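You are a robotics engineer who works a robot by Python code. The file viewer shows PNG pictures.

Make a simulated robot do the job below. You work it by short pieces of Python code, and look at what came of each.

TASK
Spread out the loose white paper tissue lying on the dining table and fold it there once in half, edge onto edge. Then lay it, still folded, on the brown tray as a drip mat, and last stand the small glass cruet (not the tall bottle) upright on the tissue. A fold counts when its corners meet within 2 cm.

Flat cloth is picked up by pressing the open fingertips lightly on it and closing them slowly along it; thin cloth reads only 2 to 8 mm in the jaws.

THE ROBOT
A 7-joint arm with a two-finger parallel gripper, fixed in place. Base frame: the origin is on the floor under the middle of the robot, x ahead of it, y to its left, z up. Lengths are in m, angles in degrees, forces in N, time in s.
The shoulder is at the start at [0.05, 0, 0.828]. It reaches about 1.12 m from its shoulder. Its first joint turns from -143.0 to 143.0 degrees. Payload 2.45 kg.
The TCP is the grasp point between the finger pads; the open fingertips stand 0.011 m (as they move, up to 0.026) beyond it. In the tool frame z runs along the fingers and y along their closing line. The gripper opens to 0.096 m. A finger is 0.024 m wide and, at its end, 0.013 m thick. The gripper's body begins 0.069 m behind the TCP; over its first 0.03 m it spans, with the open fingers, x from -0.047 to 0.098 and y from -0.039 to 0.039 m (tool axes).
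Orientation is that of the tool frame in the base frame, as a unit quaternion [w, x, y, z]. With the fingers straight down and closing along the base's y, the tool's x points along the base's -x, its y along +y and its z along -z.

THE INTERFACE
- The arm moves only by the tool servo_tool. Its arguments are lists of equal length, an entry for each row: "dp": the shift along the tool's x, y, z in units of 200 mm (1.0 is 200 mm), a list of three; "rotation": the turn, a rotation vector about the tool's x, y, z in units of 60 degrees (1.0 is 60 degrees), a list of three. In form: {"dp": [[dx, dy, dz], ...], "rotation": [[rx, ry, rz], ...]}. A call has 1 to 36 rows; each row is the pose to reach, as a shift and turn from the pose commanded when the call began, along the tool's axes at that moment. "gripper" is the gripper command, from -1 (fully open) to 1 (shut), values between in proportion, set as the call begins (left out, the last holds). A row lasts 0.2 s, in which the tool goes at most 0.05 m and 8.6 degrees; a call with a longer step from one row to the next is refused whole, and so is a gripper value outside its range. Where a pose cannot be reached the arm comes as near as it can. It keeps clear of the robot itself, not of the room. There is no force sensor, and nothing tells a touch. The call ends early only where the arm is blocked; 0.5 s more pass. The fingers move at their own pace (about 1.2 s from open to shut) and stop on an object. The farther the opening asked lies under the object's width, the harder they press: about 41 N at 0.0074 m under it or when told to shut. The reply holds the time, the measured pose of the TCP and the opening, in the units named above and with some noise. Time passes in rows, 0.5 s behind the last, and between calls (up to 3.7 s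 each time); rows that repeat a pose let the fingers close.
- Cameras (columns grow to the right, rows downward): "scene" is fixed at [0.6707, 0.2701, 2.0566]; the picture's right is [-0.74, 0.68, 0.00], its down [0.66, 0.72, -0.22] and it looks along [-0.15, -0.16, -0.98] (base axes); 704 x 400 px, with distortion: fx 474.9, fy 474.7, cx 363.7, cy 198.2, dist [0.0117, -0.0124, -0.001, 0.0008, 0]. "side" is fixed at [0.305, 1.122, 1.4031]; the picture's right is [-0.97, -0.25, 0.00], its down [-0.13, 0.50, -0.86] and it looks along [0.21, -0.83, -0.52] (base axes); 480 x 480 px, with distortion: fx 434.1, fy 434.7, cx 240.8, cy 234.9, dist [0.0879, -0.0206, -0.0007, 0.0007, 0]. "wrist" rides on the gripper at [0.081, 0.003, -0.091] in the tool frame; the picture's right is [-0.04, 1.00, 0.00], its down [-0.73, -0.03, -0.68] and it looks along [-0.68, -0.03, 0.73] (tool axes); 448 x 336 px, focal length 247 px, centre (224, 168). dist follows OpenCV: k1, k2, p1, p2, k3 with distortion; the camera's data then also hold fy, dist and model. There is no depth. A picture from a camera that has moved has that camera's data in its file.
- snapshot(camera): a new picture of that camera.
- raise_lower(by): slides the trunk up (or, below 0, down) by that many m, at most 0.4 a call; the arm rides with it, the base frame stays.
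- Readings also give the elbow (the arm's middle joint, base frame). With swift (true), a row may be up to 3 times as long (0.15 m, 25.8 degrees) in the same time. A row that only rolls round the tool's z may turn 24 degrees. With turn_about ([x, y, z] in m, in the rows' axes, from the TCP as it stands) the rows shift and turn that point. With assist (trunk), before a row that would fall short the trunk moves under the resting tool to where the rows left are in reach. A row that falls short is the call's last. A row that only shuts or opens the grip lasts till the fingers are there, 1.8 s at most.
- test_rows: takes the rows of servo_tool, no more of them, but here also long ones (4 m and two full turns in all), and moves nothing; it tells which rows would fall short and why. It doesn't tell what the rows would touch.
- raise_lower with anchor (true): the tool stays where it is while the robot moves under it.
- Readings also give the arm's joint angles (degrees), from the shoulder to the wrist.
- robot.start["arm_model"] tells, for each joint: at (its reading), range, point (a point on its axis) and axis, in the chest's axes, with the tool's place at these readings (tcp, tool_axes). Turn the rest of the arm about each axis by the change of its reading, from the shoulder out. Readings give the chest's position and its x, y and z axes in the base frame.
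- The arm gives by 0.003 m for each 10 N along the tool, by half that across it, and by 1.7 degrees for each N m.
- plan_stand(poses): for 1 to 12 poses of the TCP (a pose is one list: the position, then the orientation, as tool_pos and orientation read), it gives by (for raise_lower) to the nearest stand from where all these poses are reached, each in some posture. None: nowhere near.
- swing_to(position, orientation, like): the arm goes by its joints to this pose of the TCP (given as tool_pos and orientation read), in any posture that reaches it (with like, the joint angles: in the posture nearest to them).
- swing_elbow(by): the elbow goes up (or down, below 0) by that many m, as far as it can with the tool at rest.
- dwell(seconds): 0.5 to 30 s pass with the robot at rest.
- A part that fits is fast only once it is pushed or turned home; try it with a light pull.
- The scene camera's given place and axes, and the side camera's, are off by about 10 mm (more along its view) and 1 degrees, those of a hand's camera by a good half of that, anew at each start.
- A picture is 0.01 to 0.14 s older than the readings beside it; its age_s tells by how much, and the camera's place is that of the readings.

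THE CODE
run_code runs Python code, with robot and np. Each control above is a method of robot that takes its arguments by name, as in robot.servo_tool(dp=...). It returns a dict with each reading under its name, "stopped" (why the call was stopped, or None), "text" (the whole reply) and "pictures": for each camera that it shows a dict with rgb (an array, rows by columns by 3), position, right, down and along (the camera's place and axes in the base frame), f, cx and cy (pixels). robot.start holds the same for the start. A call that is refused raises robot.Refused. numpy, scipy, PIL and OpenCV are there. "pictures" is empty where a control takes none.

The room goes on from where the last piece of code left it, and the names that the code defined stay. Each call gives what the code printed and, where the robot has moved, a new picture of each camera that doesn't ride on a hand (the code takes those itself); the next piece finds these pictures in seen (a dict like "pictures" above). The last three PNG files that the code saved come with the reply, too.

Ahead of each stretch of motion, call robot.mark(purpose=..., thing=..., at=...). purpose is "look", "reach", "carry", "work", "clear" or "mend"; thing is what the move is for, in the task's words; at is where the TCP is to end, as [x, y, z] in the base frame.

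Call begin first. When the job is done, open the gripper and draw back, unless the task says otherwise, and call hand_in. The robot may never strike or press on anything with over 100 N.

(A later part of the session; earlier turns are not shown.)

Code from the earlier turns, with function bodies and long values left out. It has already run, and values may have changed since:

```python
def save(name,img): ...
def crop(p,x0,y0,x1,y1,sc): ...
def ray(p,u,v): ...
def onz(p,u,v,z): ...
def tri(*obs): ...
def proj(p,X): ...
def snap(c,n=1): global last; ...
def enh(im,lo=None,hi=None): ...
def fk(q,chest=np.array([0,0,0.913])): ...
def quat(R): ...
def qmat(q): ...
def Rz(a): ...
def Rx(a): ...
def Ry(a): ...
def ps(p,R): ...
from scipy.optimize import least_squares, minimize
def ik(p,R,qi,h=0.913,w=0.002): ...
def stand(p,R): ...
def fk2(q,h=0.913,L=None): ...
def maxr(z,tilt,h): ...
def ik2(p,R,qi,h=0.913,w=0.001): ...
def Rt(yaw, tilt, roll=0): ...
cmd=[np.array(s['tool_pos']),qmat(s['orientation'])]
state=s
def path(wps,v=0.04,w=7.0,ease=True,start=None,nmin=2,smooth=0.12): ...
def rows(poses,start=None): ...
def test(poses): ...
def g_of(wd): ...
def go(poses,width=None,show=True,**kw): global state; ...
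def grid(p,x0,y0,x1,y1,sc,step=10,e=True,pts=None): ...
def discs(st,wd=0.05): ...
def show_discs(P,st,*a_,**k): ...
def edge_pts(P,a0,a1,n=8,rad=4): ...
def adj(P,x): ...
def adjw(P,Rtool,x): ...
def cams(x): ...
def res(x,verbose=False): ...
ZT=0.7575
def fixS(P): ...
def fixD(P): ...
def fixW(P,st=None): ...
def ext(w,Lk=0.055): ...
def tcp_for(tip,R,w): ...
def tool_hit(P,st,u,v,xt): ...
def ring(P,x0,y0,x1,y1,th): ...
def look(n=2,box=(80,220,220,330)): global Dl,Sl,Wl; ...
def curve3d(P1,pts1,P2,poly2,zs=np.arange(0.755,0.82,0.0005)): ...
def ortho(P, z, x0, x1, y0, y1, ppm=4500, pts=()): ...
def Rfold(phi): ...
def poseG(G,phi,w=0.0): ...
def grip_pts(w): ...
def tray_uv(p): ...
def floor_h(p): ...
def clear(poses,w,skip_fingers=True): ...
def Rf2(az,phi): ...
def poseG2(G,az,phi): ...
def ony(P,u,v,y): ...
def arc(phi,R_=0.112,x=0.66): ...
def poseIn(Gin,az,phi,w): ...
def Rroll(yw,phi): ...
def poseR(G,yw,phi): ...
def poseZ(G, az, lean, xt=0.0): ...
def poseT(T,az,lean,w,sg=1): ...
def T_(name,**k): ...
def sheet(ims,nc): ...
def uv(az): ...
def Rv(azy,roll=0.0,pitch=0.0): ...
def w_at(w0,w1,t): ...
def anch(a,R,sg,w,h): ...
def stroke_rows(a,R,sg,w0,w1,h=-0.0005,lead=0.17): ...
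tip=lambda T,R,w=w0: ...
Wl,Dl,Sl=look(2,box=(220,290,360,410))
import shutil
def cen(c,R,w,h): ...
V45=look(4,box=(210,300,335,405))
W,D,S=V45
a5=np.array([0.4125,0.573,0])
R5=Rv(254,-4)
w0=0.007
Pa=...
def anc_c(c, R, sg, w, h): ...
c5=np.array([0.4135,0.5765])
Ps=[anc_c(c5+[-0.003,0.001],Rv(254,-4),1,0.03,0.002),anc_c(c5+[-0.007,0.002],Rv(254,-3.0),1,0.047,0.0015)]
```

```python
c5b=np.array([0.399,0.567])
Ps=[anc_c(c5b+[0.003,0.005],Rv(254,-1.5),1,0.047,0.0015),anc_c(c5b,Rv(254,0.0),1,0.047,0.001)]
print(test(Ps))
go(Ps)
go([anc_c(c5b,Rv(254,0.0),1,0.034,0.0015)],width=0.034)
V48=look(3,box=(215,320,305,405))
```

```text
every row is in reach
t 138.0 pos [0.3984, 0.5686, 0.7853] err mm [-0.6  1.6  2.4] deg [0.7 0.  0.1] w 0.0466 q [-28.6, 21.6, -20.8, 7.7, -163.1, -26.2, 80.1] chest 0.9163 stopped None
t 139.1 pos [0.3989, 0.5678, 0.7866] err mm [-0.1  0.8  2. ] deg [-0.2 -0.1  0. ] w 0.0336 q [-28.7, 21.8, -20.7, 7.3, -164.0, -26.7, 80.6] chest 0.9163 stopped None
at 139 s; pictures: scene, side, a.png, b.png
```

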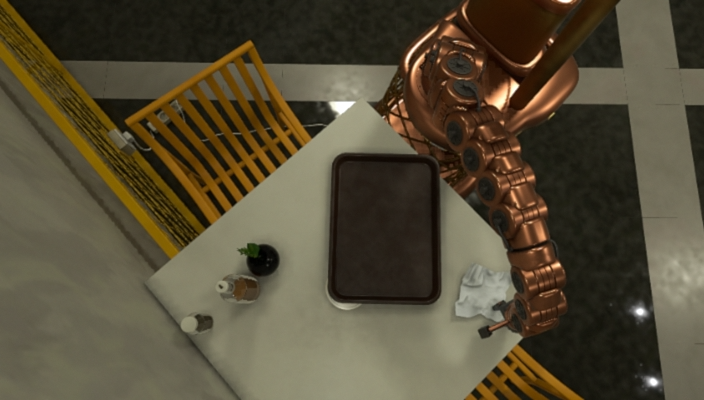

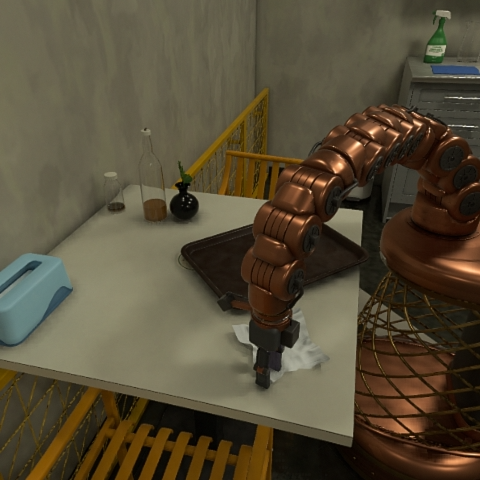

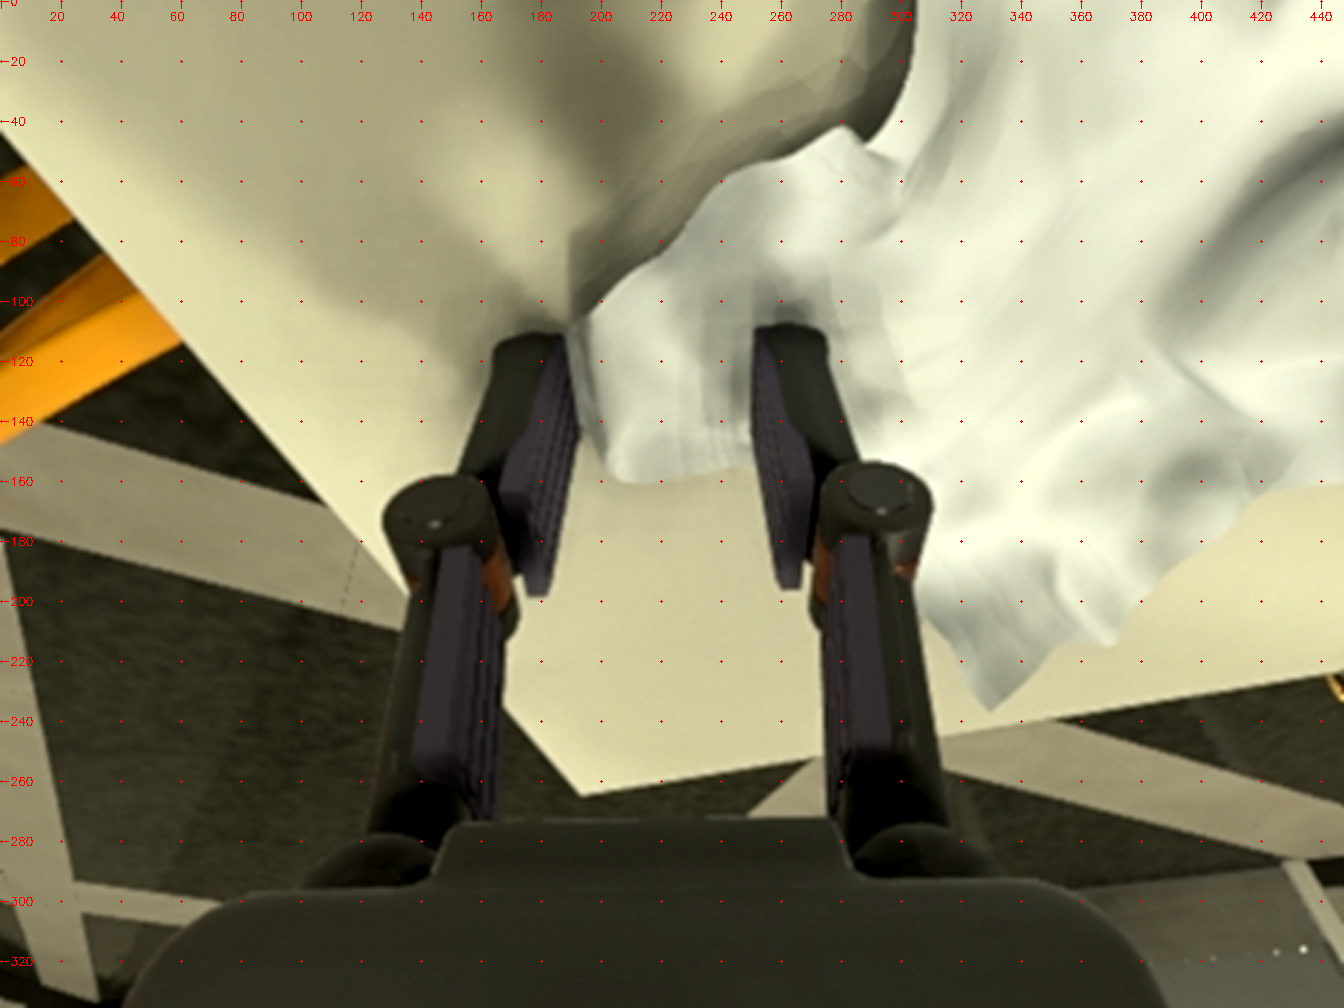

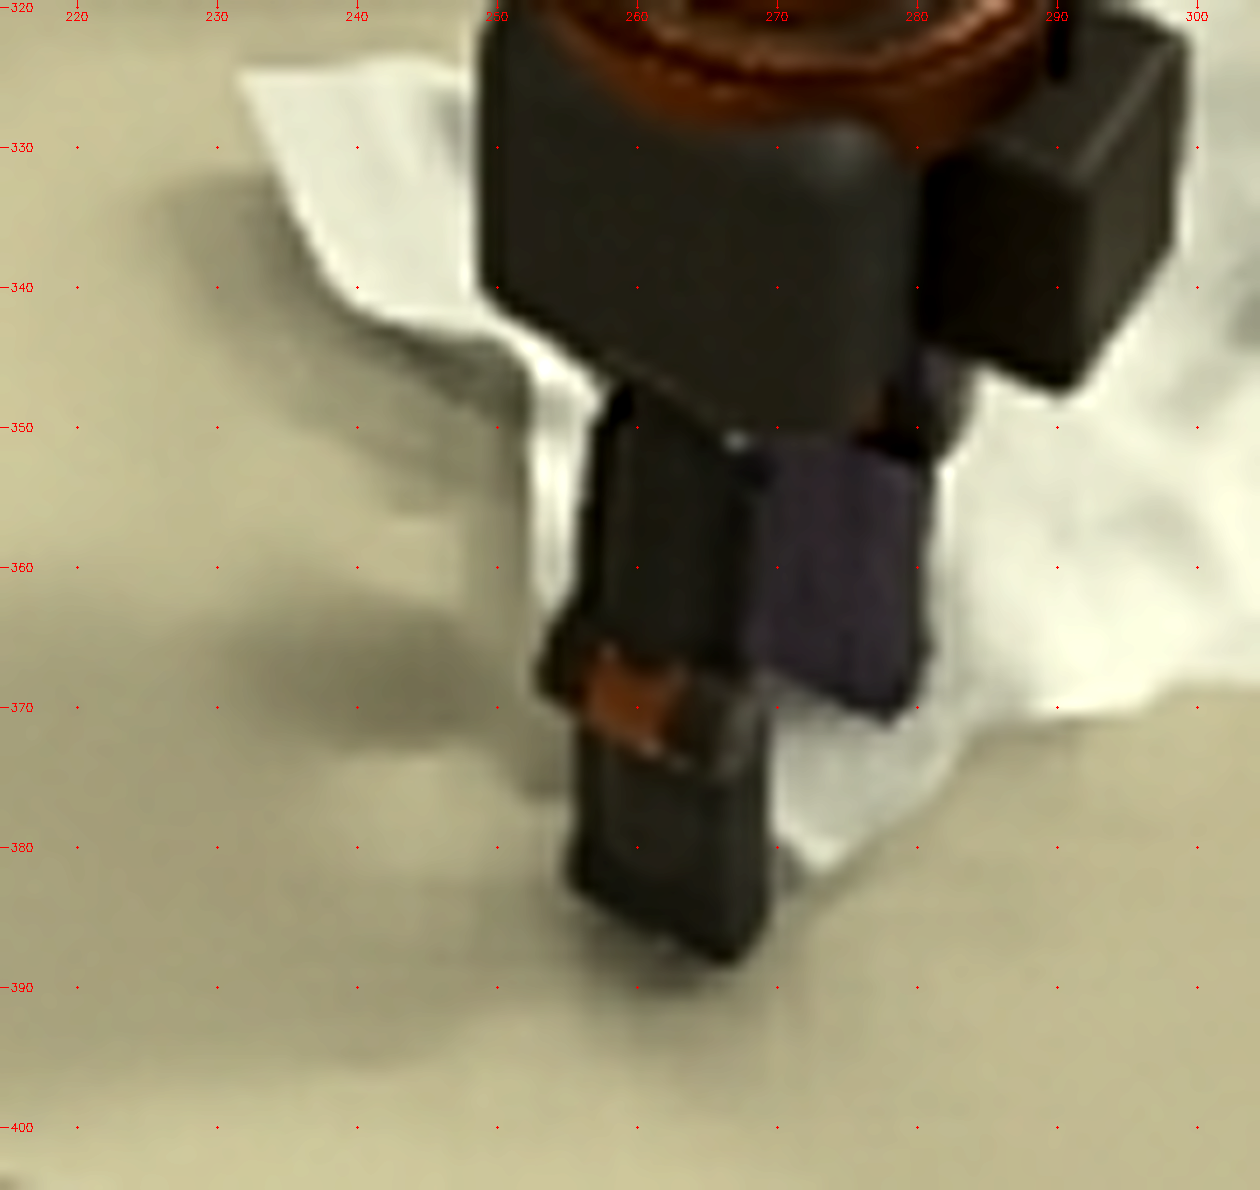

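```python
Pp=path([(cmd[0]+[0,-0.002,0.022],Rv(255,-1)),(np.array([0.402,0.53,0.845]),Rv(275)),(np.array([0.412,0.472,0.865]),Rv(303))],v=0.028,w=8.3)
print(test(Pp))
robot.mark(purpose='reach',thing='white paper tissue (fold line)',at=[0.412,0.472,0.865])
go(Pp)
V49=look(4,box=(220,295,345,400))
save('c.png',grid(Sl,430,245,550,355,9))
```

```text
every row is in reach
t 141.7 pos [0.4127, 0.4728, 0.8657] err mm [0.7 0.8 0.7] deg [ 0.4 -0.  -0.1] w 0.0336 q [-16.1, 13.4, -26.8, 12.5, -140.8, -26.1, 15.1] chest 0.9163 stopped None
at 142 s; pictures: scene, side, a.png, b.png, c.png
```

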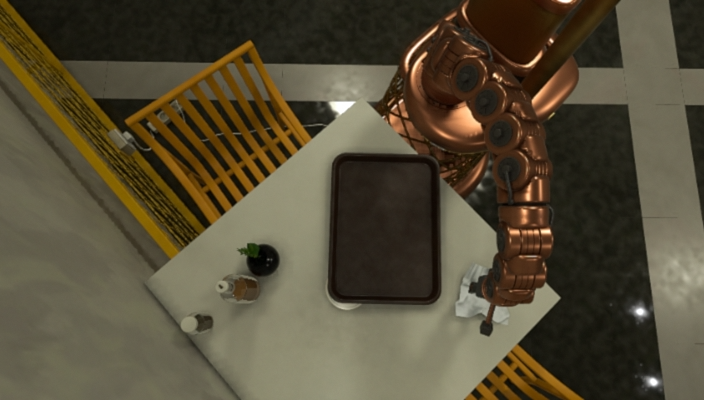

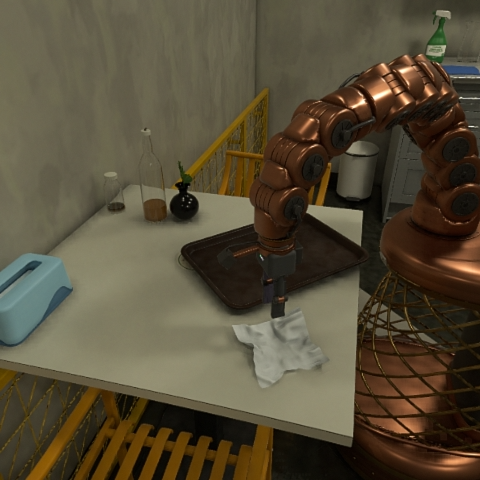

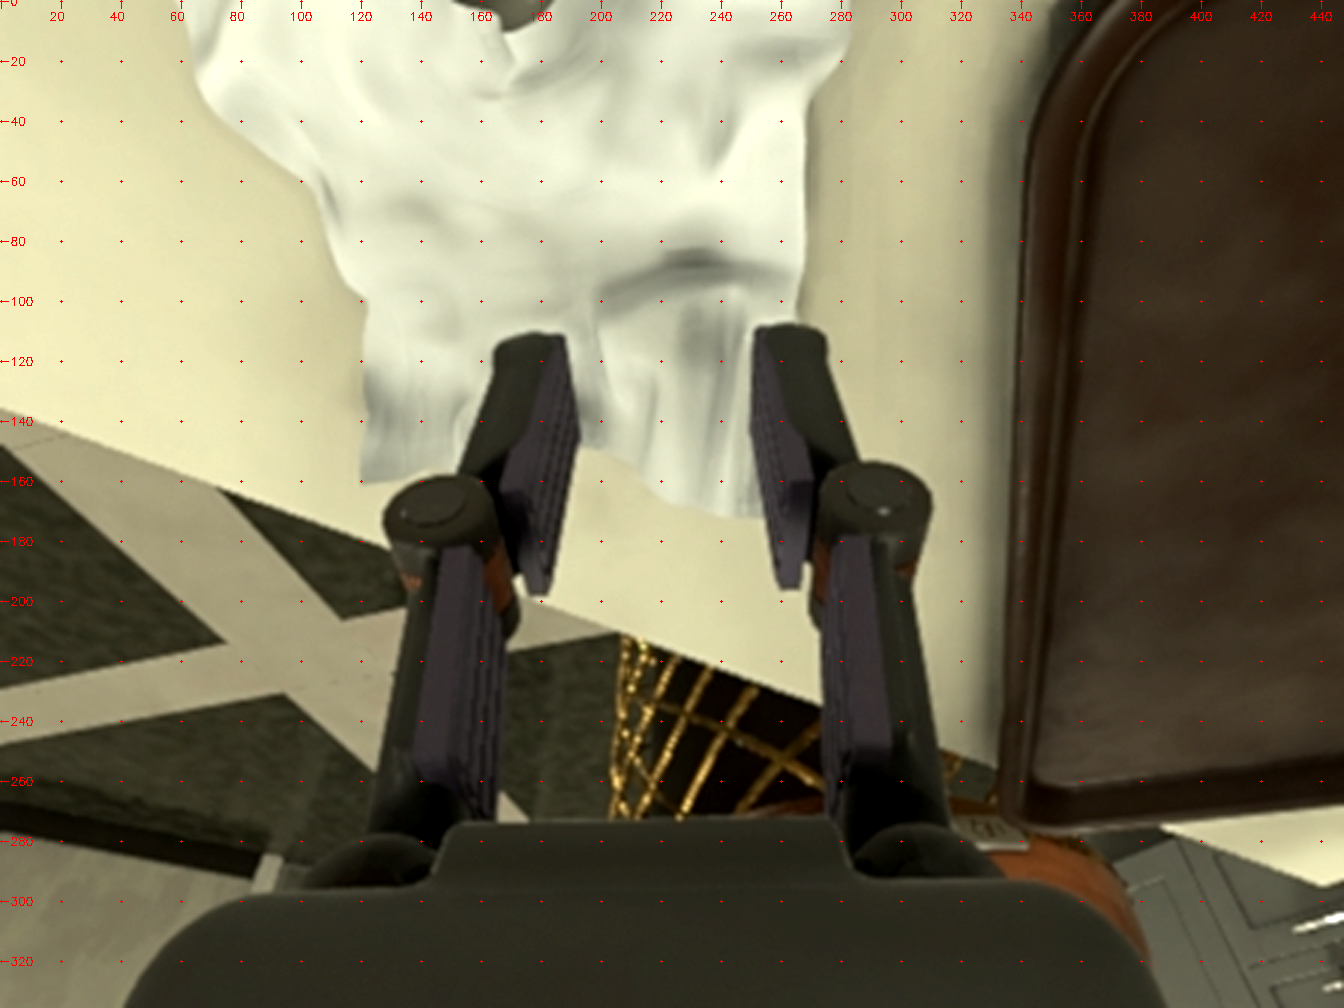

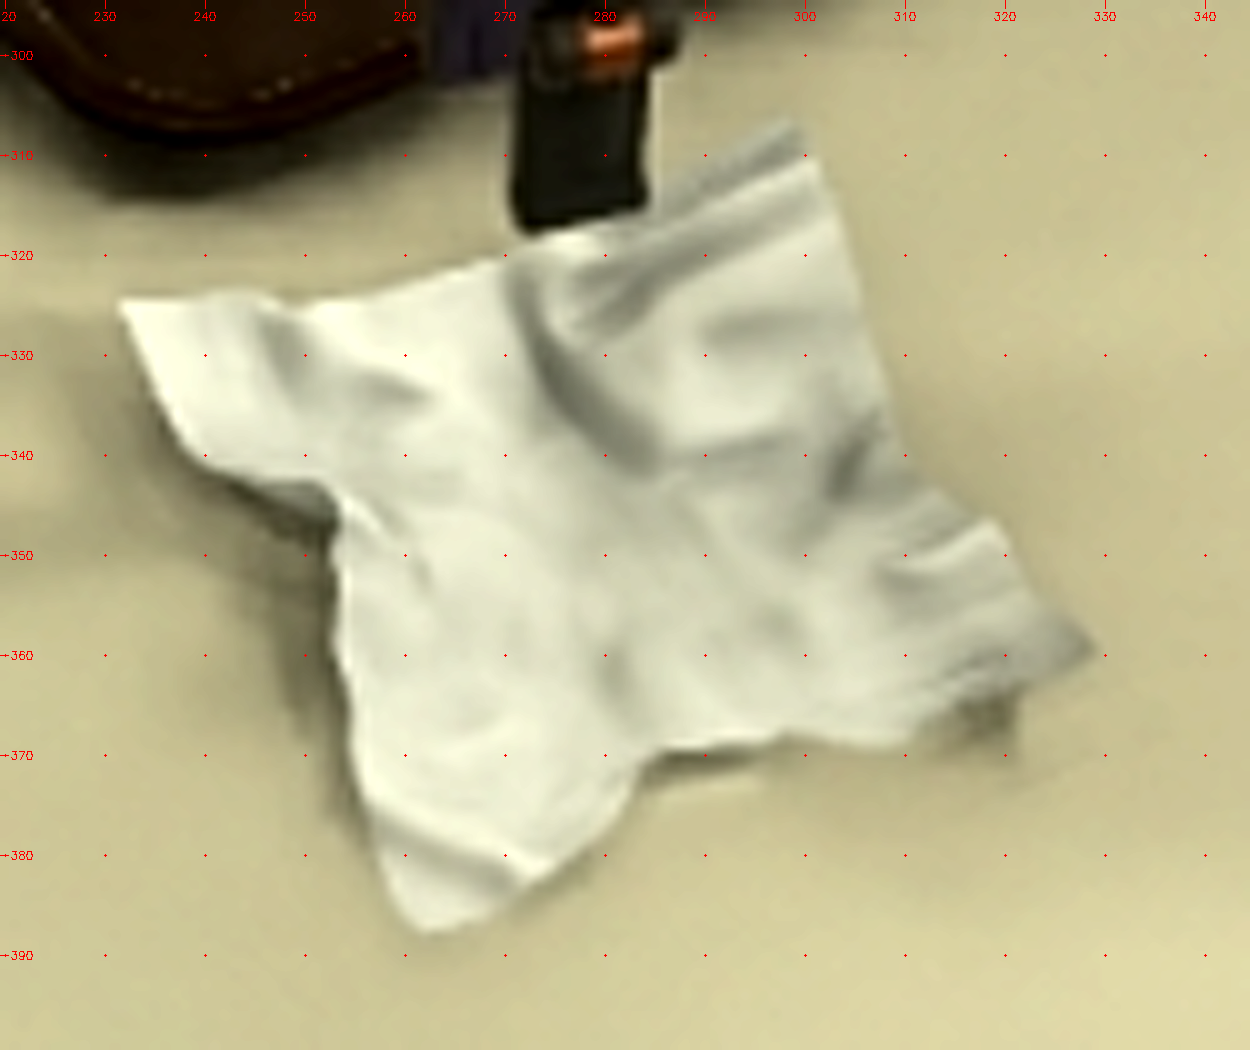

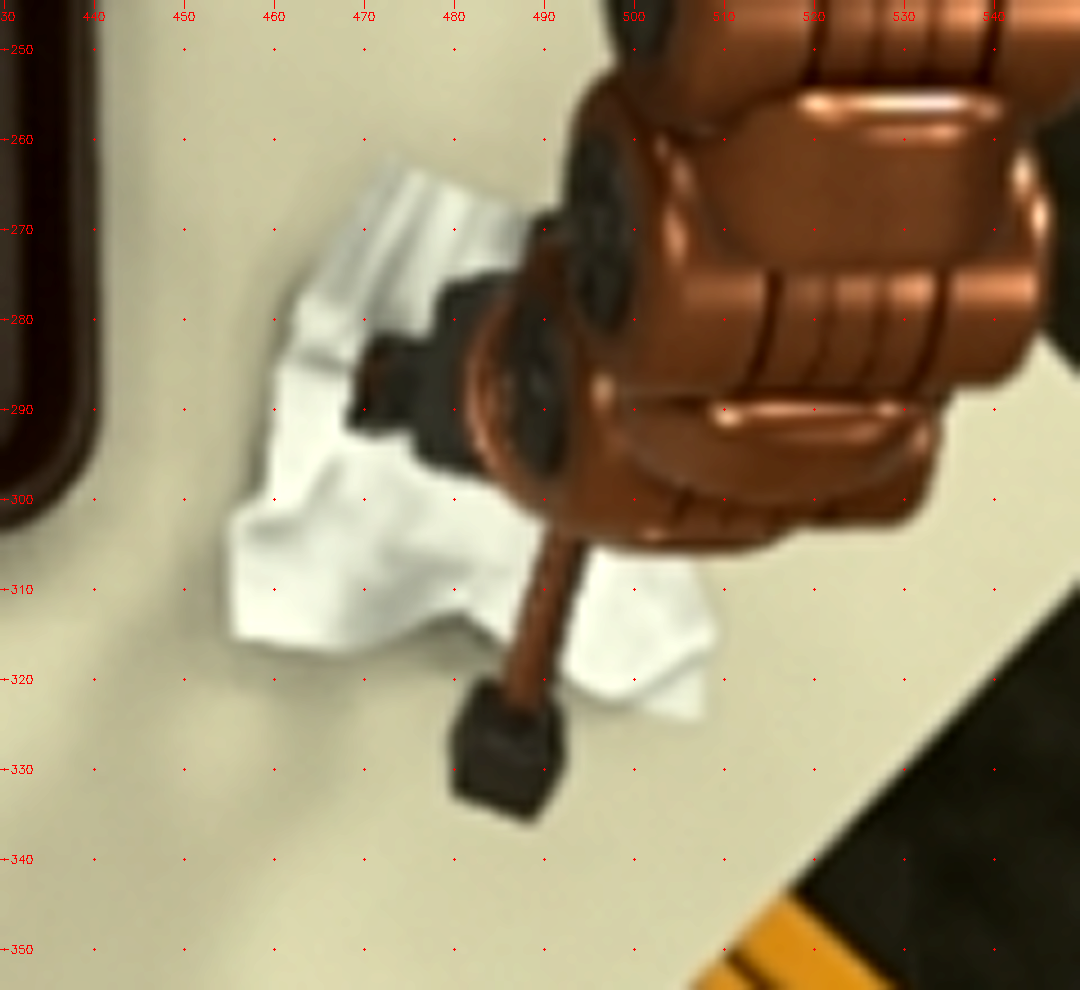

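```python
W,D,S=V49
B=T_('B',D=(231.5,324.5),S=(455.5,315.5))
A=T_('A',S=(474,262),D=(299,306.5))
Cc=T_('C',D=(261,387.5),S=(508,324.5))
Dd=T_('D',D=(329.5,359.5),W=(120,161))
T_('ABmid',D=(269,320.5),W=(268,80))
T_('ABmid2',D=(270,320),S=(461,285))
T_('BChump',D=(252,343),S=(481,312.5))
T_('Avertex',D=(285,342),W=(198,101))
T_('ADvalley',D=(309,338),W=(203,150))
Af=A+np.array([0.009,-0.014,0]);Bf=B+np.array([0.003,-0.004,0]);Df=Dd+np.array([-0.003,0.002,0])
def refl(p,c,az):
    n=uv(az+90)[:2];return p[:2]-2*((p[:2]-c)@n)*n
def rr(x):
    c=np.array([0.39,0.5])+x[0]*uv(x[1]+90)[:2]
    return np.r_[refl(Af,c,x[1])-Df[:2],refl(Bf,c,x[1])-Cc[:2]]
r=least_squares(rr,[0,33]);azf=r.x[1];cf=np.array([0.39,0.5])+r.x[0]*uv(azf+90)[:2]
print(azf,cf,rr(r.x).round(4))
tf=uv(azf)[:2];nf=uv(azf+90)[:2]
for k,p in dict(A=Af,B=Bf,C=Cc,D=Df).items():print(k,((p[:2]-cf)@tf).round(4),((p[:2]-cf)@nf).round(4))
pts=[np.r_[cf+s*tf,ZT+0.008] for s in np.arange(-0.08,0.081,0.01)]
save('a.png',ortho(W,ZT+0.008,0.27,0.51,0.38,0.62,pts=pts))
save('b.png',ortho(D,ZT+0.008,0.27,0.51,0.38,0.62,pts=pts))
```

```text
B [0.494  0.4831 0.7847] h 27 [0.4 0.4]
A [0.3646 0.4166 0.8059] h 48 [1.9 1.9]
C [0.4051 0.5993 0.7603] h 3 [0.8 0.8]
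D [0.2932 0.5184 0.7777] h 20 [0.2 0.2]
ABmid [0.4267 0.4405 0.7717] h 14 [3. 3.]
ABmid2 [0.4238 0.4384 0.7737] h 16 [1.4 1.4]
BChump [0.4402 0.5235 0.7862] h 29 [0.6 0.6]
Avertex [0.3821 0.48   0.7627] h 5 [1. 1.]
ADvalley [0.3365 0.4521 0.7607] h 3 [2.6 2.6]
34.82420306868747 [0.3903 0.4995] [ 0.0034 -0.0028  0.0032  0.0074]
A -0.069 -0.0701
B 0.0759 -0.0777
C 0.0691 0.0735
D -0.0702 0.0743
at 142 s; pictures: a.png, b.png
```

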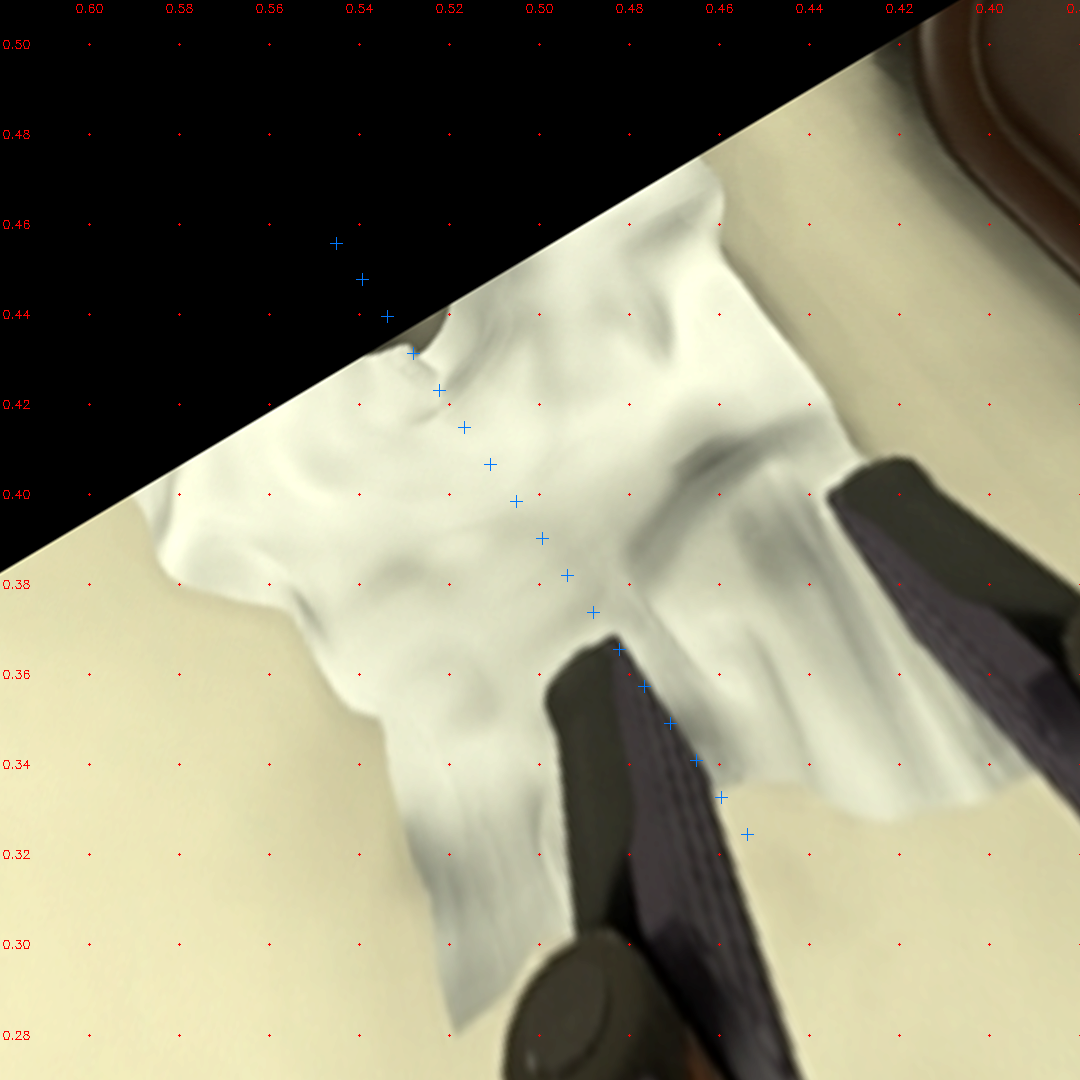

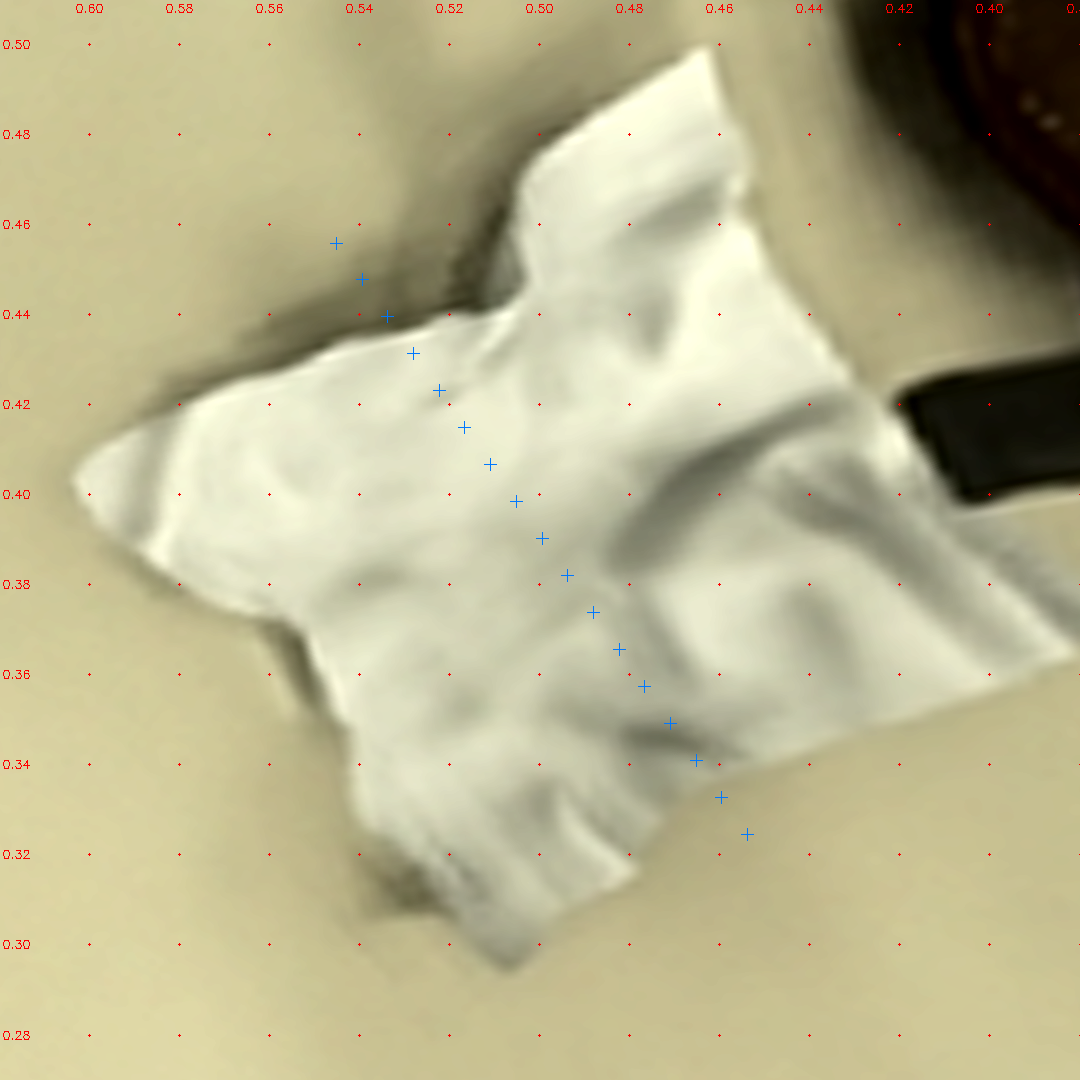

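```python
a6=np.r_[cf-0.002*nf+0.0*tf,0];az6=azf+270
def fpose(w,rho,yaw=0,a=None,h=0.002):
    a=a6 if a is None else a
    return anch(a,Rv(az6+yaw,rho),-1,w,h+0.0125*np.sin(np.radians(max(rho,0)))*min(1,0.6+rho/75))
for yaw in (0,20,35,50,70):
    for lean in (50,65):
        Pp=path([fpose(0.08,2),fpose(0.04,10),fpose(0.002,10),fpose(0.002,lean/2,yaw*0.7),fpose(0.002,lean,yaw)],v=0.04,w=8)
        print(yaw,lean,len(Pp),test(Pp)[:200])
```

```text
0 50 11 would fall short: row 6, 7, 8, 9, 10, 11 (row 6: joint 5 at its end (1 is at the shoulder); short by 0.002 m and 6.0 degrees; another posture of the arm reaches the last pose; with assist the robot lo
0 65 13 would fall short: row 6, 7, 8, 9, 10, 11, 12, 13 (row 6: joint 5 at its end (1 is at the shoulder); short by 0.003 m and 6.0 degrees; no clear posture reaches the last pose from here; it does with the
20 50 12 would fall short: row 7, 8, 9, 10, 11, 12 (row 7: joint 5 at its end (1 is at the shoulder); short by 0.002 m and 10.0 degrees; another posture of the arm reaches the last pose; with assist the robot 
20 65 14 would fall short: row 7, 8, 9, 10, 11, 12, 13, 14 (row 7: joint 5 at its end (1 is at the shoulder); short by 0.003 m and 10.0 degrees; another posture of the arm reaches the last pose; with assist th
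35 50 13 would fall short: row 7, 8, 9, 10, 11, 12, 13 (row 7: joint 5 at its end (1 is at the shoulder); short by 0.001 m and 4.0 degrees; another posture of the arm reaches the last pose; with assist the rob
35 65 15 would fall short: row 7, 8, 9, 10, 11, 12, 13, 14, 15 (row 7: joint 5 at its end (1 is at the shoulder); short by 0.002 m and 7.0 degrees; another posture of the arm reaches the last pose; with assist
50 50 15 would fall short: row 12, 13, 14, 15 (row 12: joint 3, 5 at its end (1 is at the shoulder); short by 0.002 m and 7.0 degrees; another posture of the arm reaches the last pose; with assist the robot lo
50 65 16 would fall short: row 8, 9, 10, 11, 12, 13, 14, 15, 16 (row 8: joint 5 at its end (1 is at the shoulder); short by 0.001 m and 8.0 degrees; another posture of the arm reaches the last pose; with assis
70 50 17 would fall short: row 16, 17 (row 16: joint 3, 5 at its end (1 is at the shoulder); short by 0.002 m and 3.0 degrees; another posture of the arm reaches the last pose; with assist the robot looks for 
70 65 18 would fall short: row 14, 15, 16, 17, 18 (row 14: joint 3, 5 at its end (1 is at the shoulder); short by 0.002 m and 8.0 degrees; another posture of the arm reaches the last pose; with assist the robo
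at 142 s; pictures: scene, side
```

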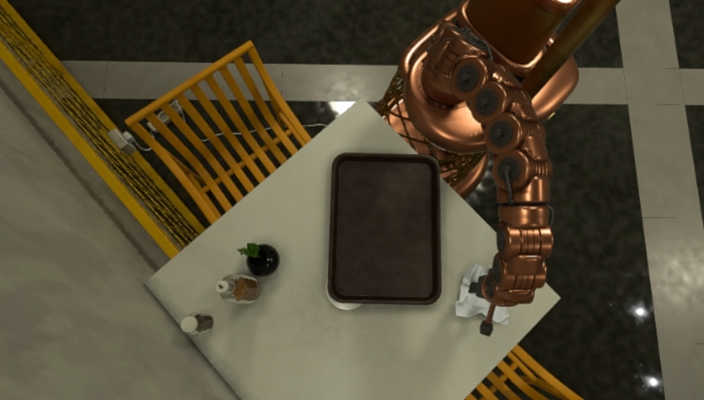

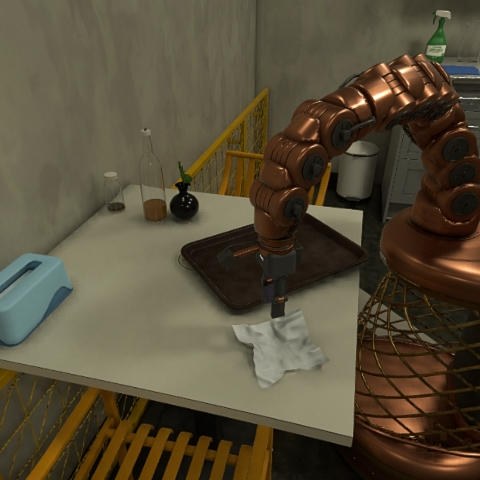

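```python
az6=azf+90   # +y finger is the anchor, on the CD side
def fpose(w,rho,yaw=0,a=None,h=0.002):
    a=a6 if a is None else a
    return anch(a,Rv(az6+yaw,-rho),1,w,h+0.0125*np.sin(np.radians(max(rho,0)))*min(1,0.6+rho/75))
p,R=fpose(0.08,2,h=0.06)
for q3 in (-25,-12,0,12,25):
    q,e,ea=ik2(p,R,np.array([-55-q3*1.2,15,q3,15,0,25,20.]),0.916);print(q.round(0),e,ea)
for q3 in (-12,0,12):
  for yaw in (0,20,35,50,70):
    q,e,ea=ik2(p,R,np.array([-55-q3*1.2,15,q3,15,0,25,20.]),0.916)
    Pp=path([fpose(0.08,2),fpose(0.04,10),fpose(0.002,10),fpose(0.002,32,yaw*0.7),fpose(0.002,65,yaw)],v=0.04,w=8,start=(p,R))
    worst=0;lim=None
    for k,(pp,RR) in enumerate(Pp):
        q,e,ea=ik2(pp,RR,q,0.916)
        if (e>0.002 or ea>1) and lim is None: lim=round(np.degrees(np.arccos(-RR[2,2])))
    print(q3,yaw,'first fail at lean',lim,q.round(0),round(e*1000,1),round(ea,1))
```

```text
[-30.  15. -19.  16.  26.  23.  13.] 1.8512777176662655e-07 5.138012795790191e-05
[-42.  15.  -9.  17.  12.  22.  16.] 1.6204129154202375e-07 4.060915004253351e-05
[-53.  15.  -0.  18.  -2.  22.  19.] 1.546719700536278e-07 3.574998670721917e-05
[-63.  15.   9.  17. -16.  22.  22.] 1.6939313999382192e-07 4.247166541852809e-05
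[-76.  15.  19.  16. -30.  23.  24.] 2.0447140157121134e-07 5.394180720665954e-05
-12 0 first fail at lean 62 [-89.  30.   7.   3. -52.  39.  31.] 10.5 2.5
-12 20 first fail at lean None [-60.  26. -17.  10. -42.  34.  42.] 0.0 0.0
-12 35 first fail at lean None [-54.  22. -25.  15. -37.  28.  43.] 0.0 0.0
-12 50 first fail at lean None [-51.  18. -34.  20. -29.  20.  43.] 0.0 0.0
-12 70 first fail at lean None [-62.  15. -36.  28. -52.   9.  67.] 0.0 0.0
0 0 first fail at lean 62 [-89.  30.   7.   3. -52.  39.  31.] 10.5 2.5
0 20 first fail at lean None [-67.  25. -11.  11. -45.  33.  42.] 0.0 0.0
0 35 first fail at lean None [-64.  22. -18.  17. -44.  27.  46.] 0.0 0.0
0 50 first fail at lean None [-61.  19. -25.  22. -43.  19.  50.] 0.0 0.0
0 70 first fail at lean None [-62.  15. -36.  28. -52.   9.  67.] 0.0 0.0
12 0 first fail at lean 62 [-89.  30.   7.   3. -52.  39.  31.] 10.5 2.5
12 20 first fail at lean None [-77.  25.  -4.  12. -51.  32.  43.] 0.0 0.0
12 35 first fail at lean None [-75.  22.  -8.  18. -54.  26.  49.] 0.0 0.0
12 50 first fail at lean None [-72.  19. -14.  23. -60.  20.  57.] 0.0 0.0
12 70 first fail at lean None [-67.  16. -28.  29. -72.  11.  78.] 0.0 0.0
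at 142 s; pictures: none, as the robot has not moved
```

```python
q0=np.array(state['joint angles'])
pT,RT=fpose(0.08,2,h=0.10)
for q3 in (-36,-25,-12,0):
    qT,e,ea=ik2(pT,RT,np.array([-55-q3*1.2,15,q3,15,0,25,20.]),0.916)
    out=[]
    for s in np.linspace(0,1,9):
        pp,RR,_,_=fk2(q0+(qT-q0)*s,0.916);out.append((round(np.linalg.norm(pp-pT),2),round(pp[2],2),clear([(pp,RR)],0.034,False)[0][0]))
    print(qT.round(0),out)
print(pT,quat(RT))
```

```text
[-20.  13. -24.  13.  34.  26.  14.] [(np.float64(0.01), np.float64(0.86), 82), (np.float64(0.14), np.float64(0.91), 117), (np.float64(0.25), np.float64(1.0), 202), (np.float64(0.33), np.float64(1.08), 288), (np.float64(0.35), np.float64(1.12), 323), (np.float64(0.33), np.float64(1.09), 292), (np.float64(0.25), np.float64(1.01), 213), (np.float64(0.14), np.float64(0.92), 131), (np.float64(0.0), np.float64(0.88), 94)]
[-30.  14. -18.  15.  25.  25.  14.] [(np.float64(0.01), np.float64(0.86), 82), (np.float64(0.14), np.float64(0.91), 117), (np.float64(0.25), np.float64(1.0), 200), (np.float64(0.33), np.float64(1.08), 285), (np.float64(0.35), np.float64(1.11), 319), (np.float64(0.33), np.float64(1.09), 290), (np.float64(0.25), np.float64(1.01), 213), (np.float64(0.14), np.float64(0.92), 132), (np.float64(0.0), np.float64(0.88), 94)]
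[-42.  14.  -9.  16.  11.  24.  16.] [(np.float64(0.01), np.float64(0.86), 82), (np.float64(0.14), np.float64(0.92), 122), (np.float64(0.25), np.float64(1.0), 207), (np.float64(0.33), np.float64(1.09), 293), (np.float64(0.36), np.float64(1.12), 328), (np.float64(0.33), np.float64(1.09), 299), (np.float64(0.26), np.float64(1.02), 221), (np.float64(0.14), np.float64(0.93), 137), (np.float64(0.0), np.float64(0.88), 94)]
[-53.  14.  -0.  17.  -2.  24.  19.] [(np.float64(0.01), np.float64(0.86), 82), (np.float64(0.14), np.float64(0.92), 130), (np.float64(0.26), np.float64(1.02), 221), (np.float64(0.34), np.float64(1.11), 311), (np.float64(0.37), np.float64(1.14), 349), (np.float64(0.35), np.float64(1.11), 318), (np.float64(0.27), np.float64(1.03), 236), (np.float64(0.15), np.float64(0.94), 144), (np.float64(0.0), np.float64(0.88), 94)]
[0.4139 0.4656 0.8764] [0.005222498805300795, -0.2991967561723695, 0.9540318205413693, -0.016652687371135226]
at 142 s; pictures: none, as the robot has not moved
```

```python
robot.mark(purpose='reach',thing='white paper tissue (fold line, wrist posture for the fold)',at=[round(float(x),3) for x in pT])
def swing(p,R,like):
    global state
    r=robot.swing_to(position=[float(x) for x in p],orientation=[float(x) for x in quat(R)],like=[float(x) for x in like]);state=r
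    cmd[0],cmd[1]=np.array(p,float),R
    print(r['text']);return r
try:
    swing(pT,RT,[-42,14,-9,16,11,24,16])
except robot.Refused as e: print('refused',e)
```

```text
time_s: 148.3
tool_pos: [0.4146, 0.4655, 0.8761]
orientation: [0.007, -0.3, 0.954, -0.017]
width: 0.0336
joint angles: [-42.9, 14.3, -8.3, 16.4, 10.6, 23.8, 15.9]
elbow: [0.2756, 0.3184, 1.2422]
trunk travel left (down, up): [-0.493, 0.147]
chest position: [0.0009, -0.0009, 0.9168]
chest axes: [[1.0, 0.0, 0.0], [0.0, 1.0, -0.0003], [0.0, 0.0003, 1.0]]
at 148 s; pictures: scene, side
```

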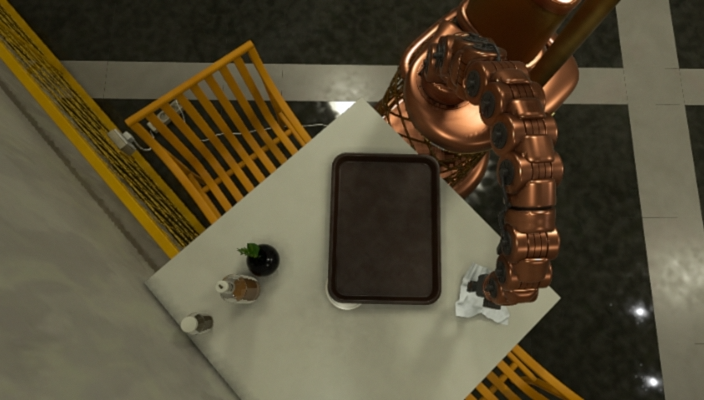

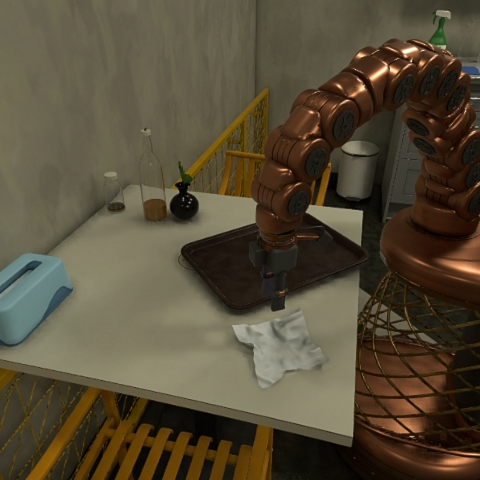

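```python
Pa=path([fpose(0.08,1.5,h=0.03),fpose(0.08,1.5,h=0.008)],v=0.022,w=8)+[fpose(0.08,1.5,h=0.004),fpose(0.08,1.5,h=0.002)]
Pl=path([fpose(0.04,10),fpose(0.002,10),fpose(0.002,32,18),fpose(0.002,65,28)],v=0.04,w=8,start=Pa[-1])
print(test(Pa+Pl),clear(Pa[-1:],0.08,False))
robot.mark(purpose='reach',thing='white paper tissue (pin the fold line)',at=[round(float(x),3) for x in Pa[-1][0]])
go(Pa,width=0.08)
V50=look(3,box=(220,295,345,400))
```

```text
every row is in reach [(4, (-0.012, 0.053, 0.015))]
t 150.5 pos [0.4139, 0.4662, 0.7798] err mm [-0.1  0.8  1.8] deg [0.2 0.2 0.1] w 0.0803 q [-43.3, 16.6, -8.4, 18.2, 11.6, 19.0, 14.9] chest 0.9174 stopped None
at 151 s; pictures: scene, side, a.png, b.png
```

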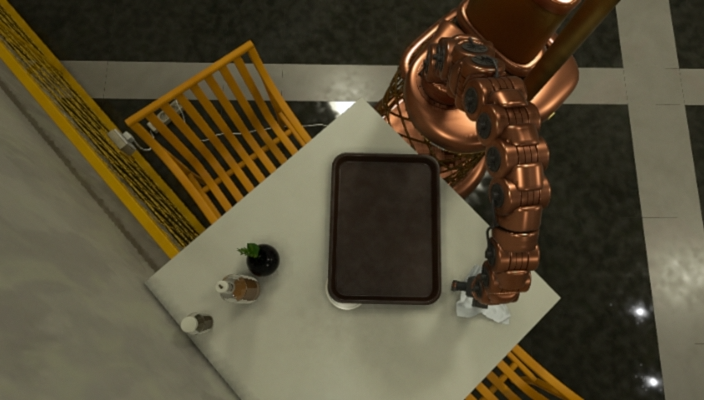

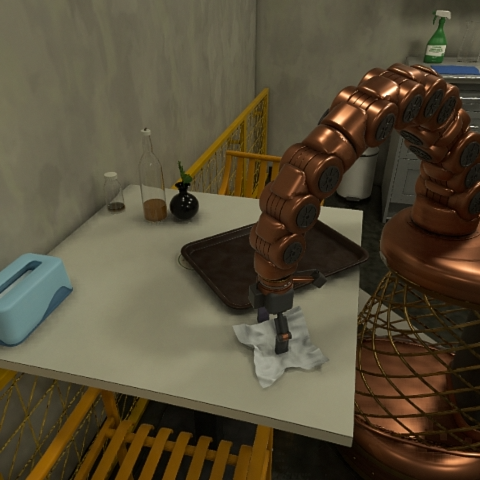

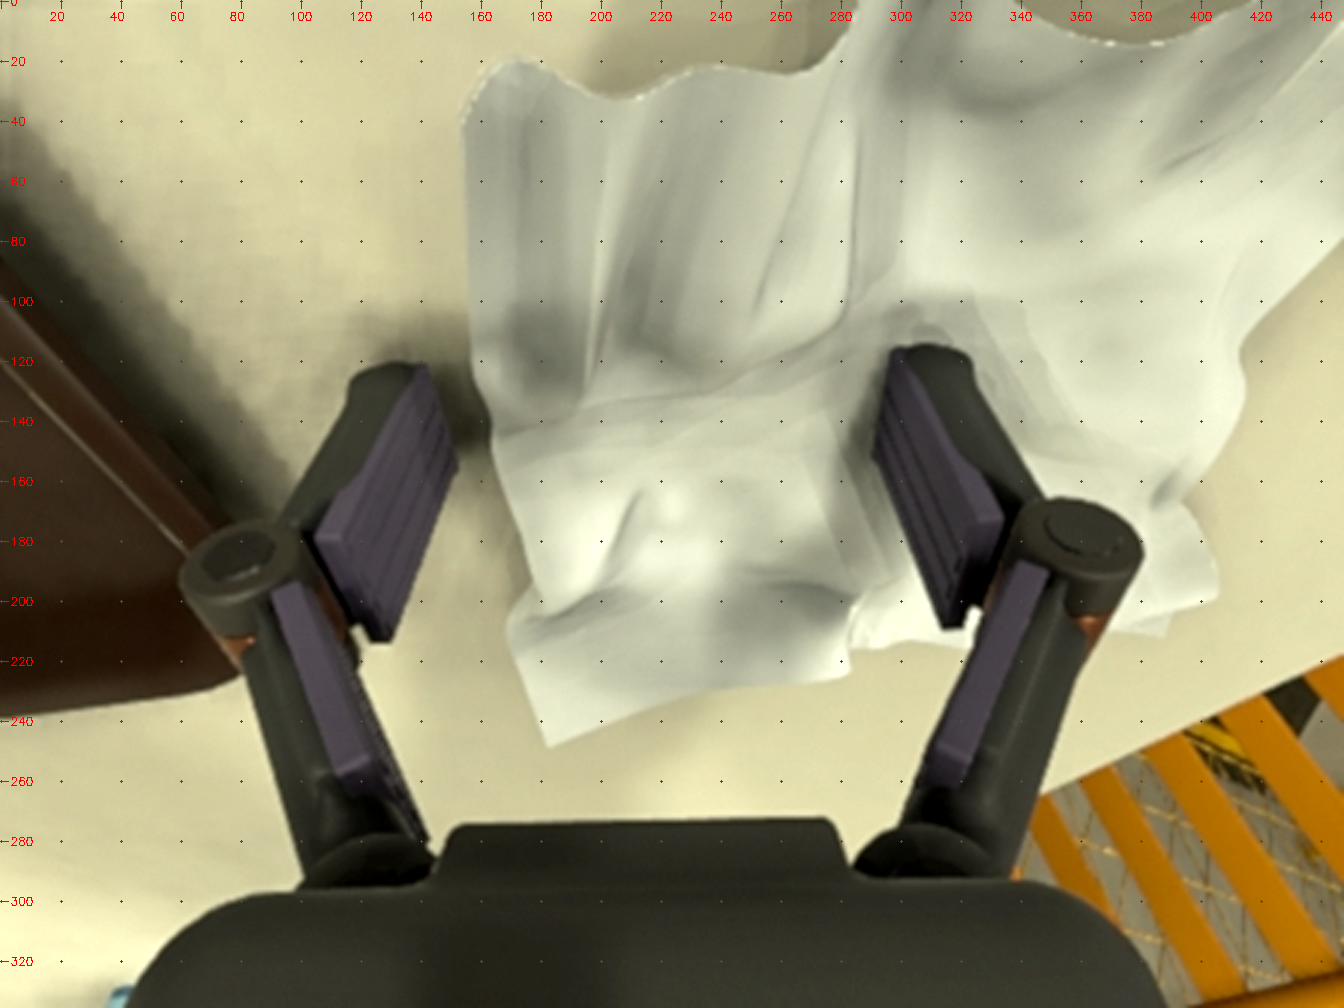

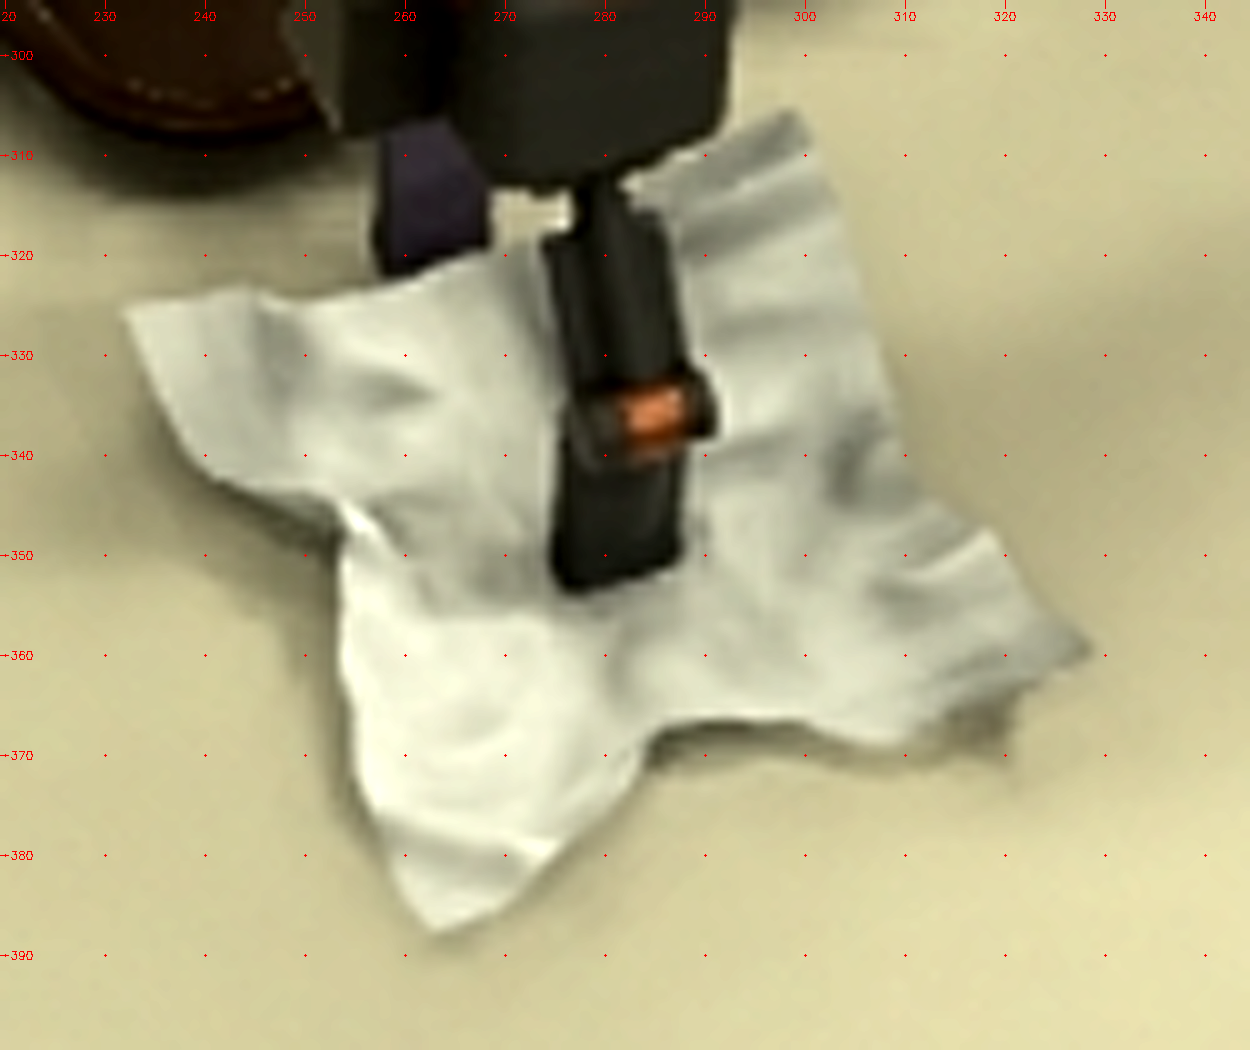

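```python
W,D,S=V50
T_('edge',D=(265,320.5),W=(162,135));T_('edge',D=(268,319.5),W=(160,128))
robot.mark(purpose='work',thing='white paper tissue (fold it in half)',at=[round(float(x),3) for x in fpose(0.002,65,28)[0]])
go([fpose(0.061,6),fpose(0.061,12)],width=0.061)
V51=look(3,box=(220,290,345,395))
```

```text
edge [0.4317 0.4367 0.7668] h 9 [2.4 2.4]
edge [0.4261 0.434  0.7689] h 11 [2. 2.]
t 151.9 pos [0.4049, 0.4775, 0.7902] err mm [-1.   0.3  0.8] deg [0.3 0.1 0. ] w 0.0612 q [-41.3, 17.4, -14.3, 15.5, 7.5, 22.7, 25.8] chest 0.9173 stopped None
at 152 s; pictures: scene, side, a.png, b.png
```

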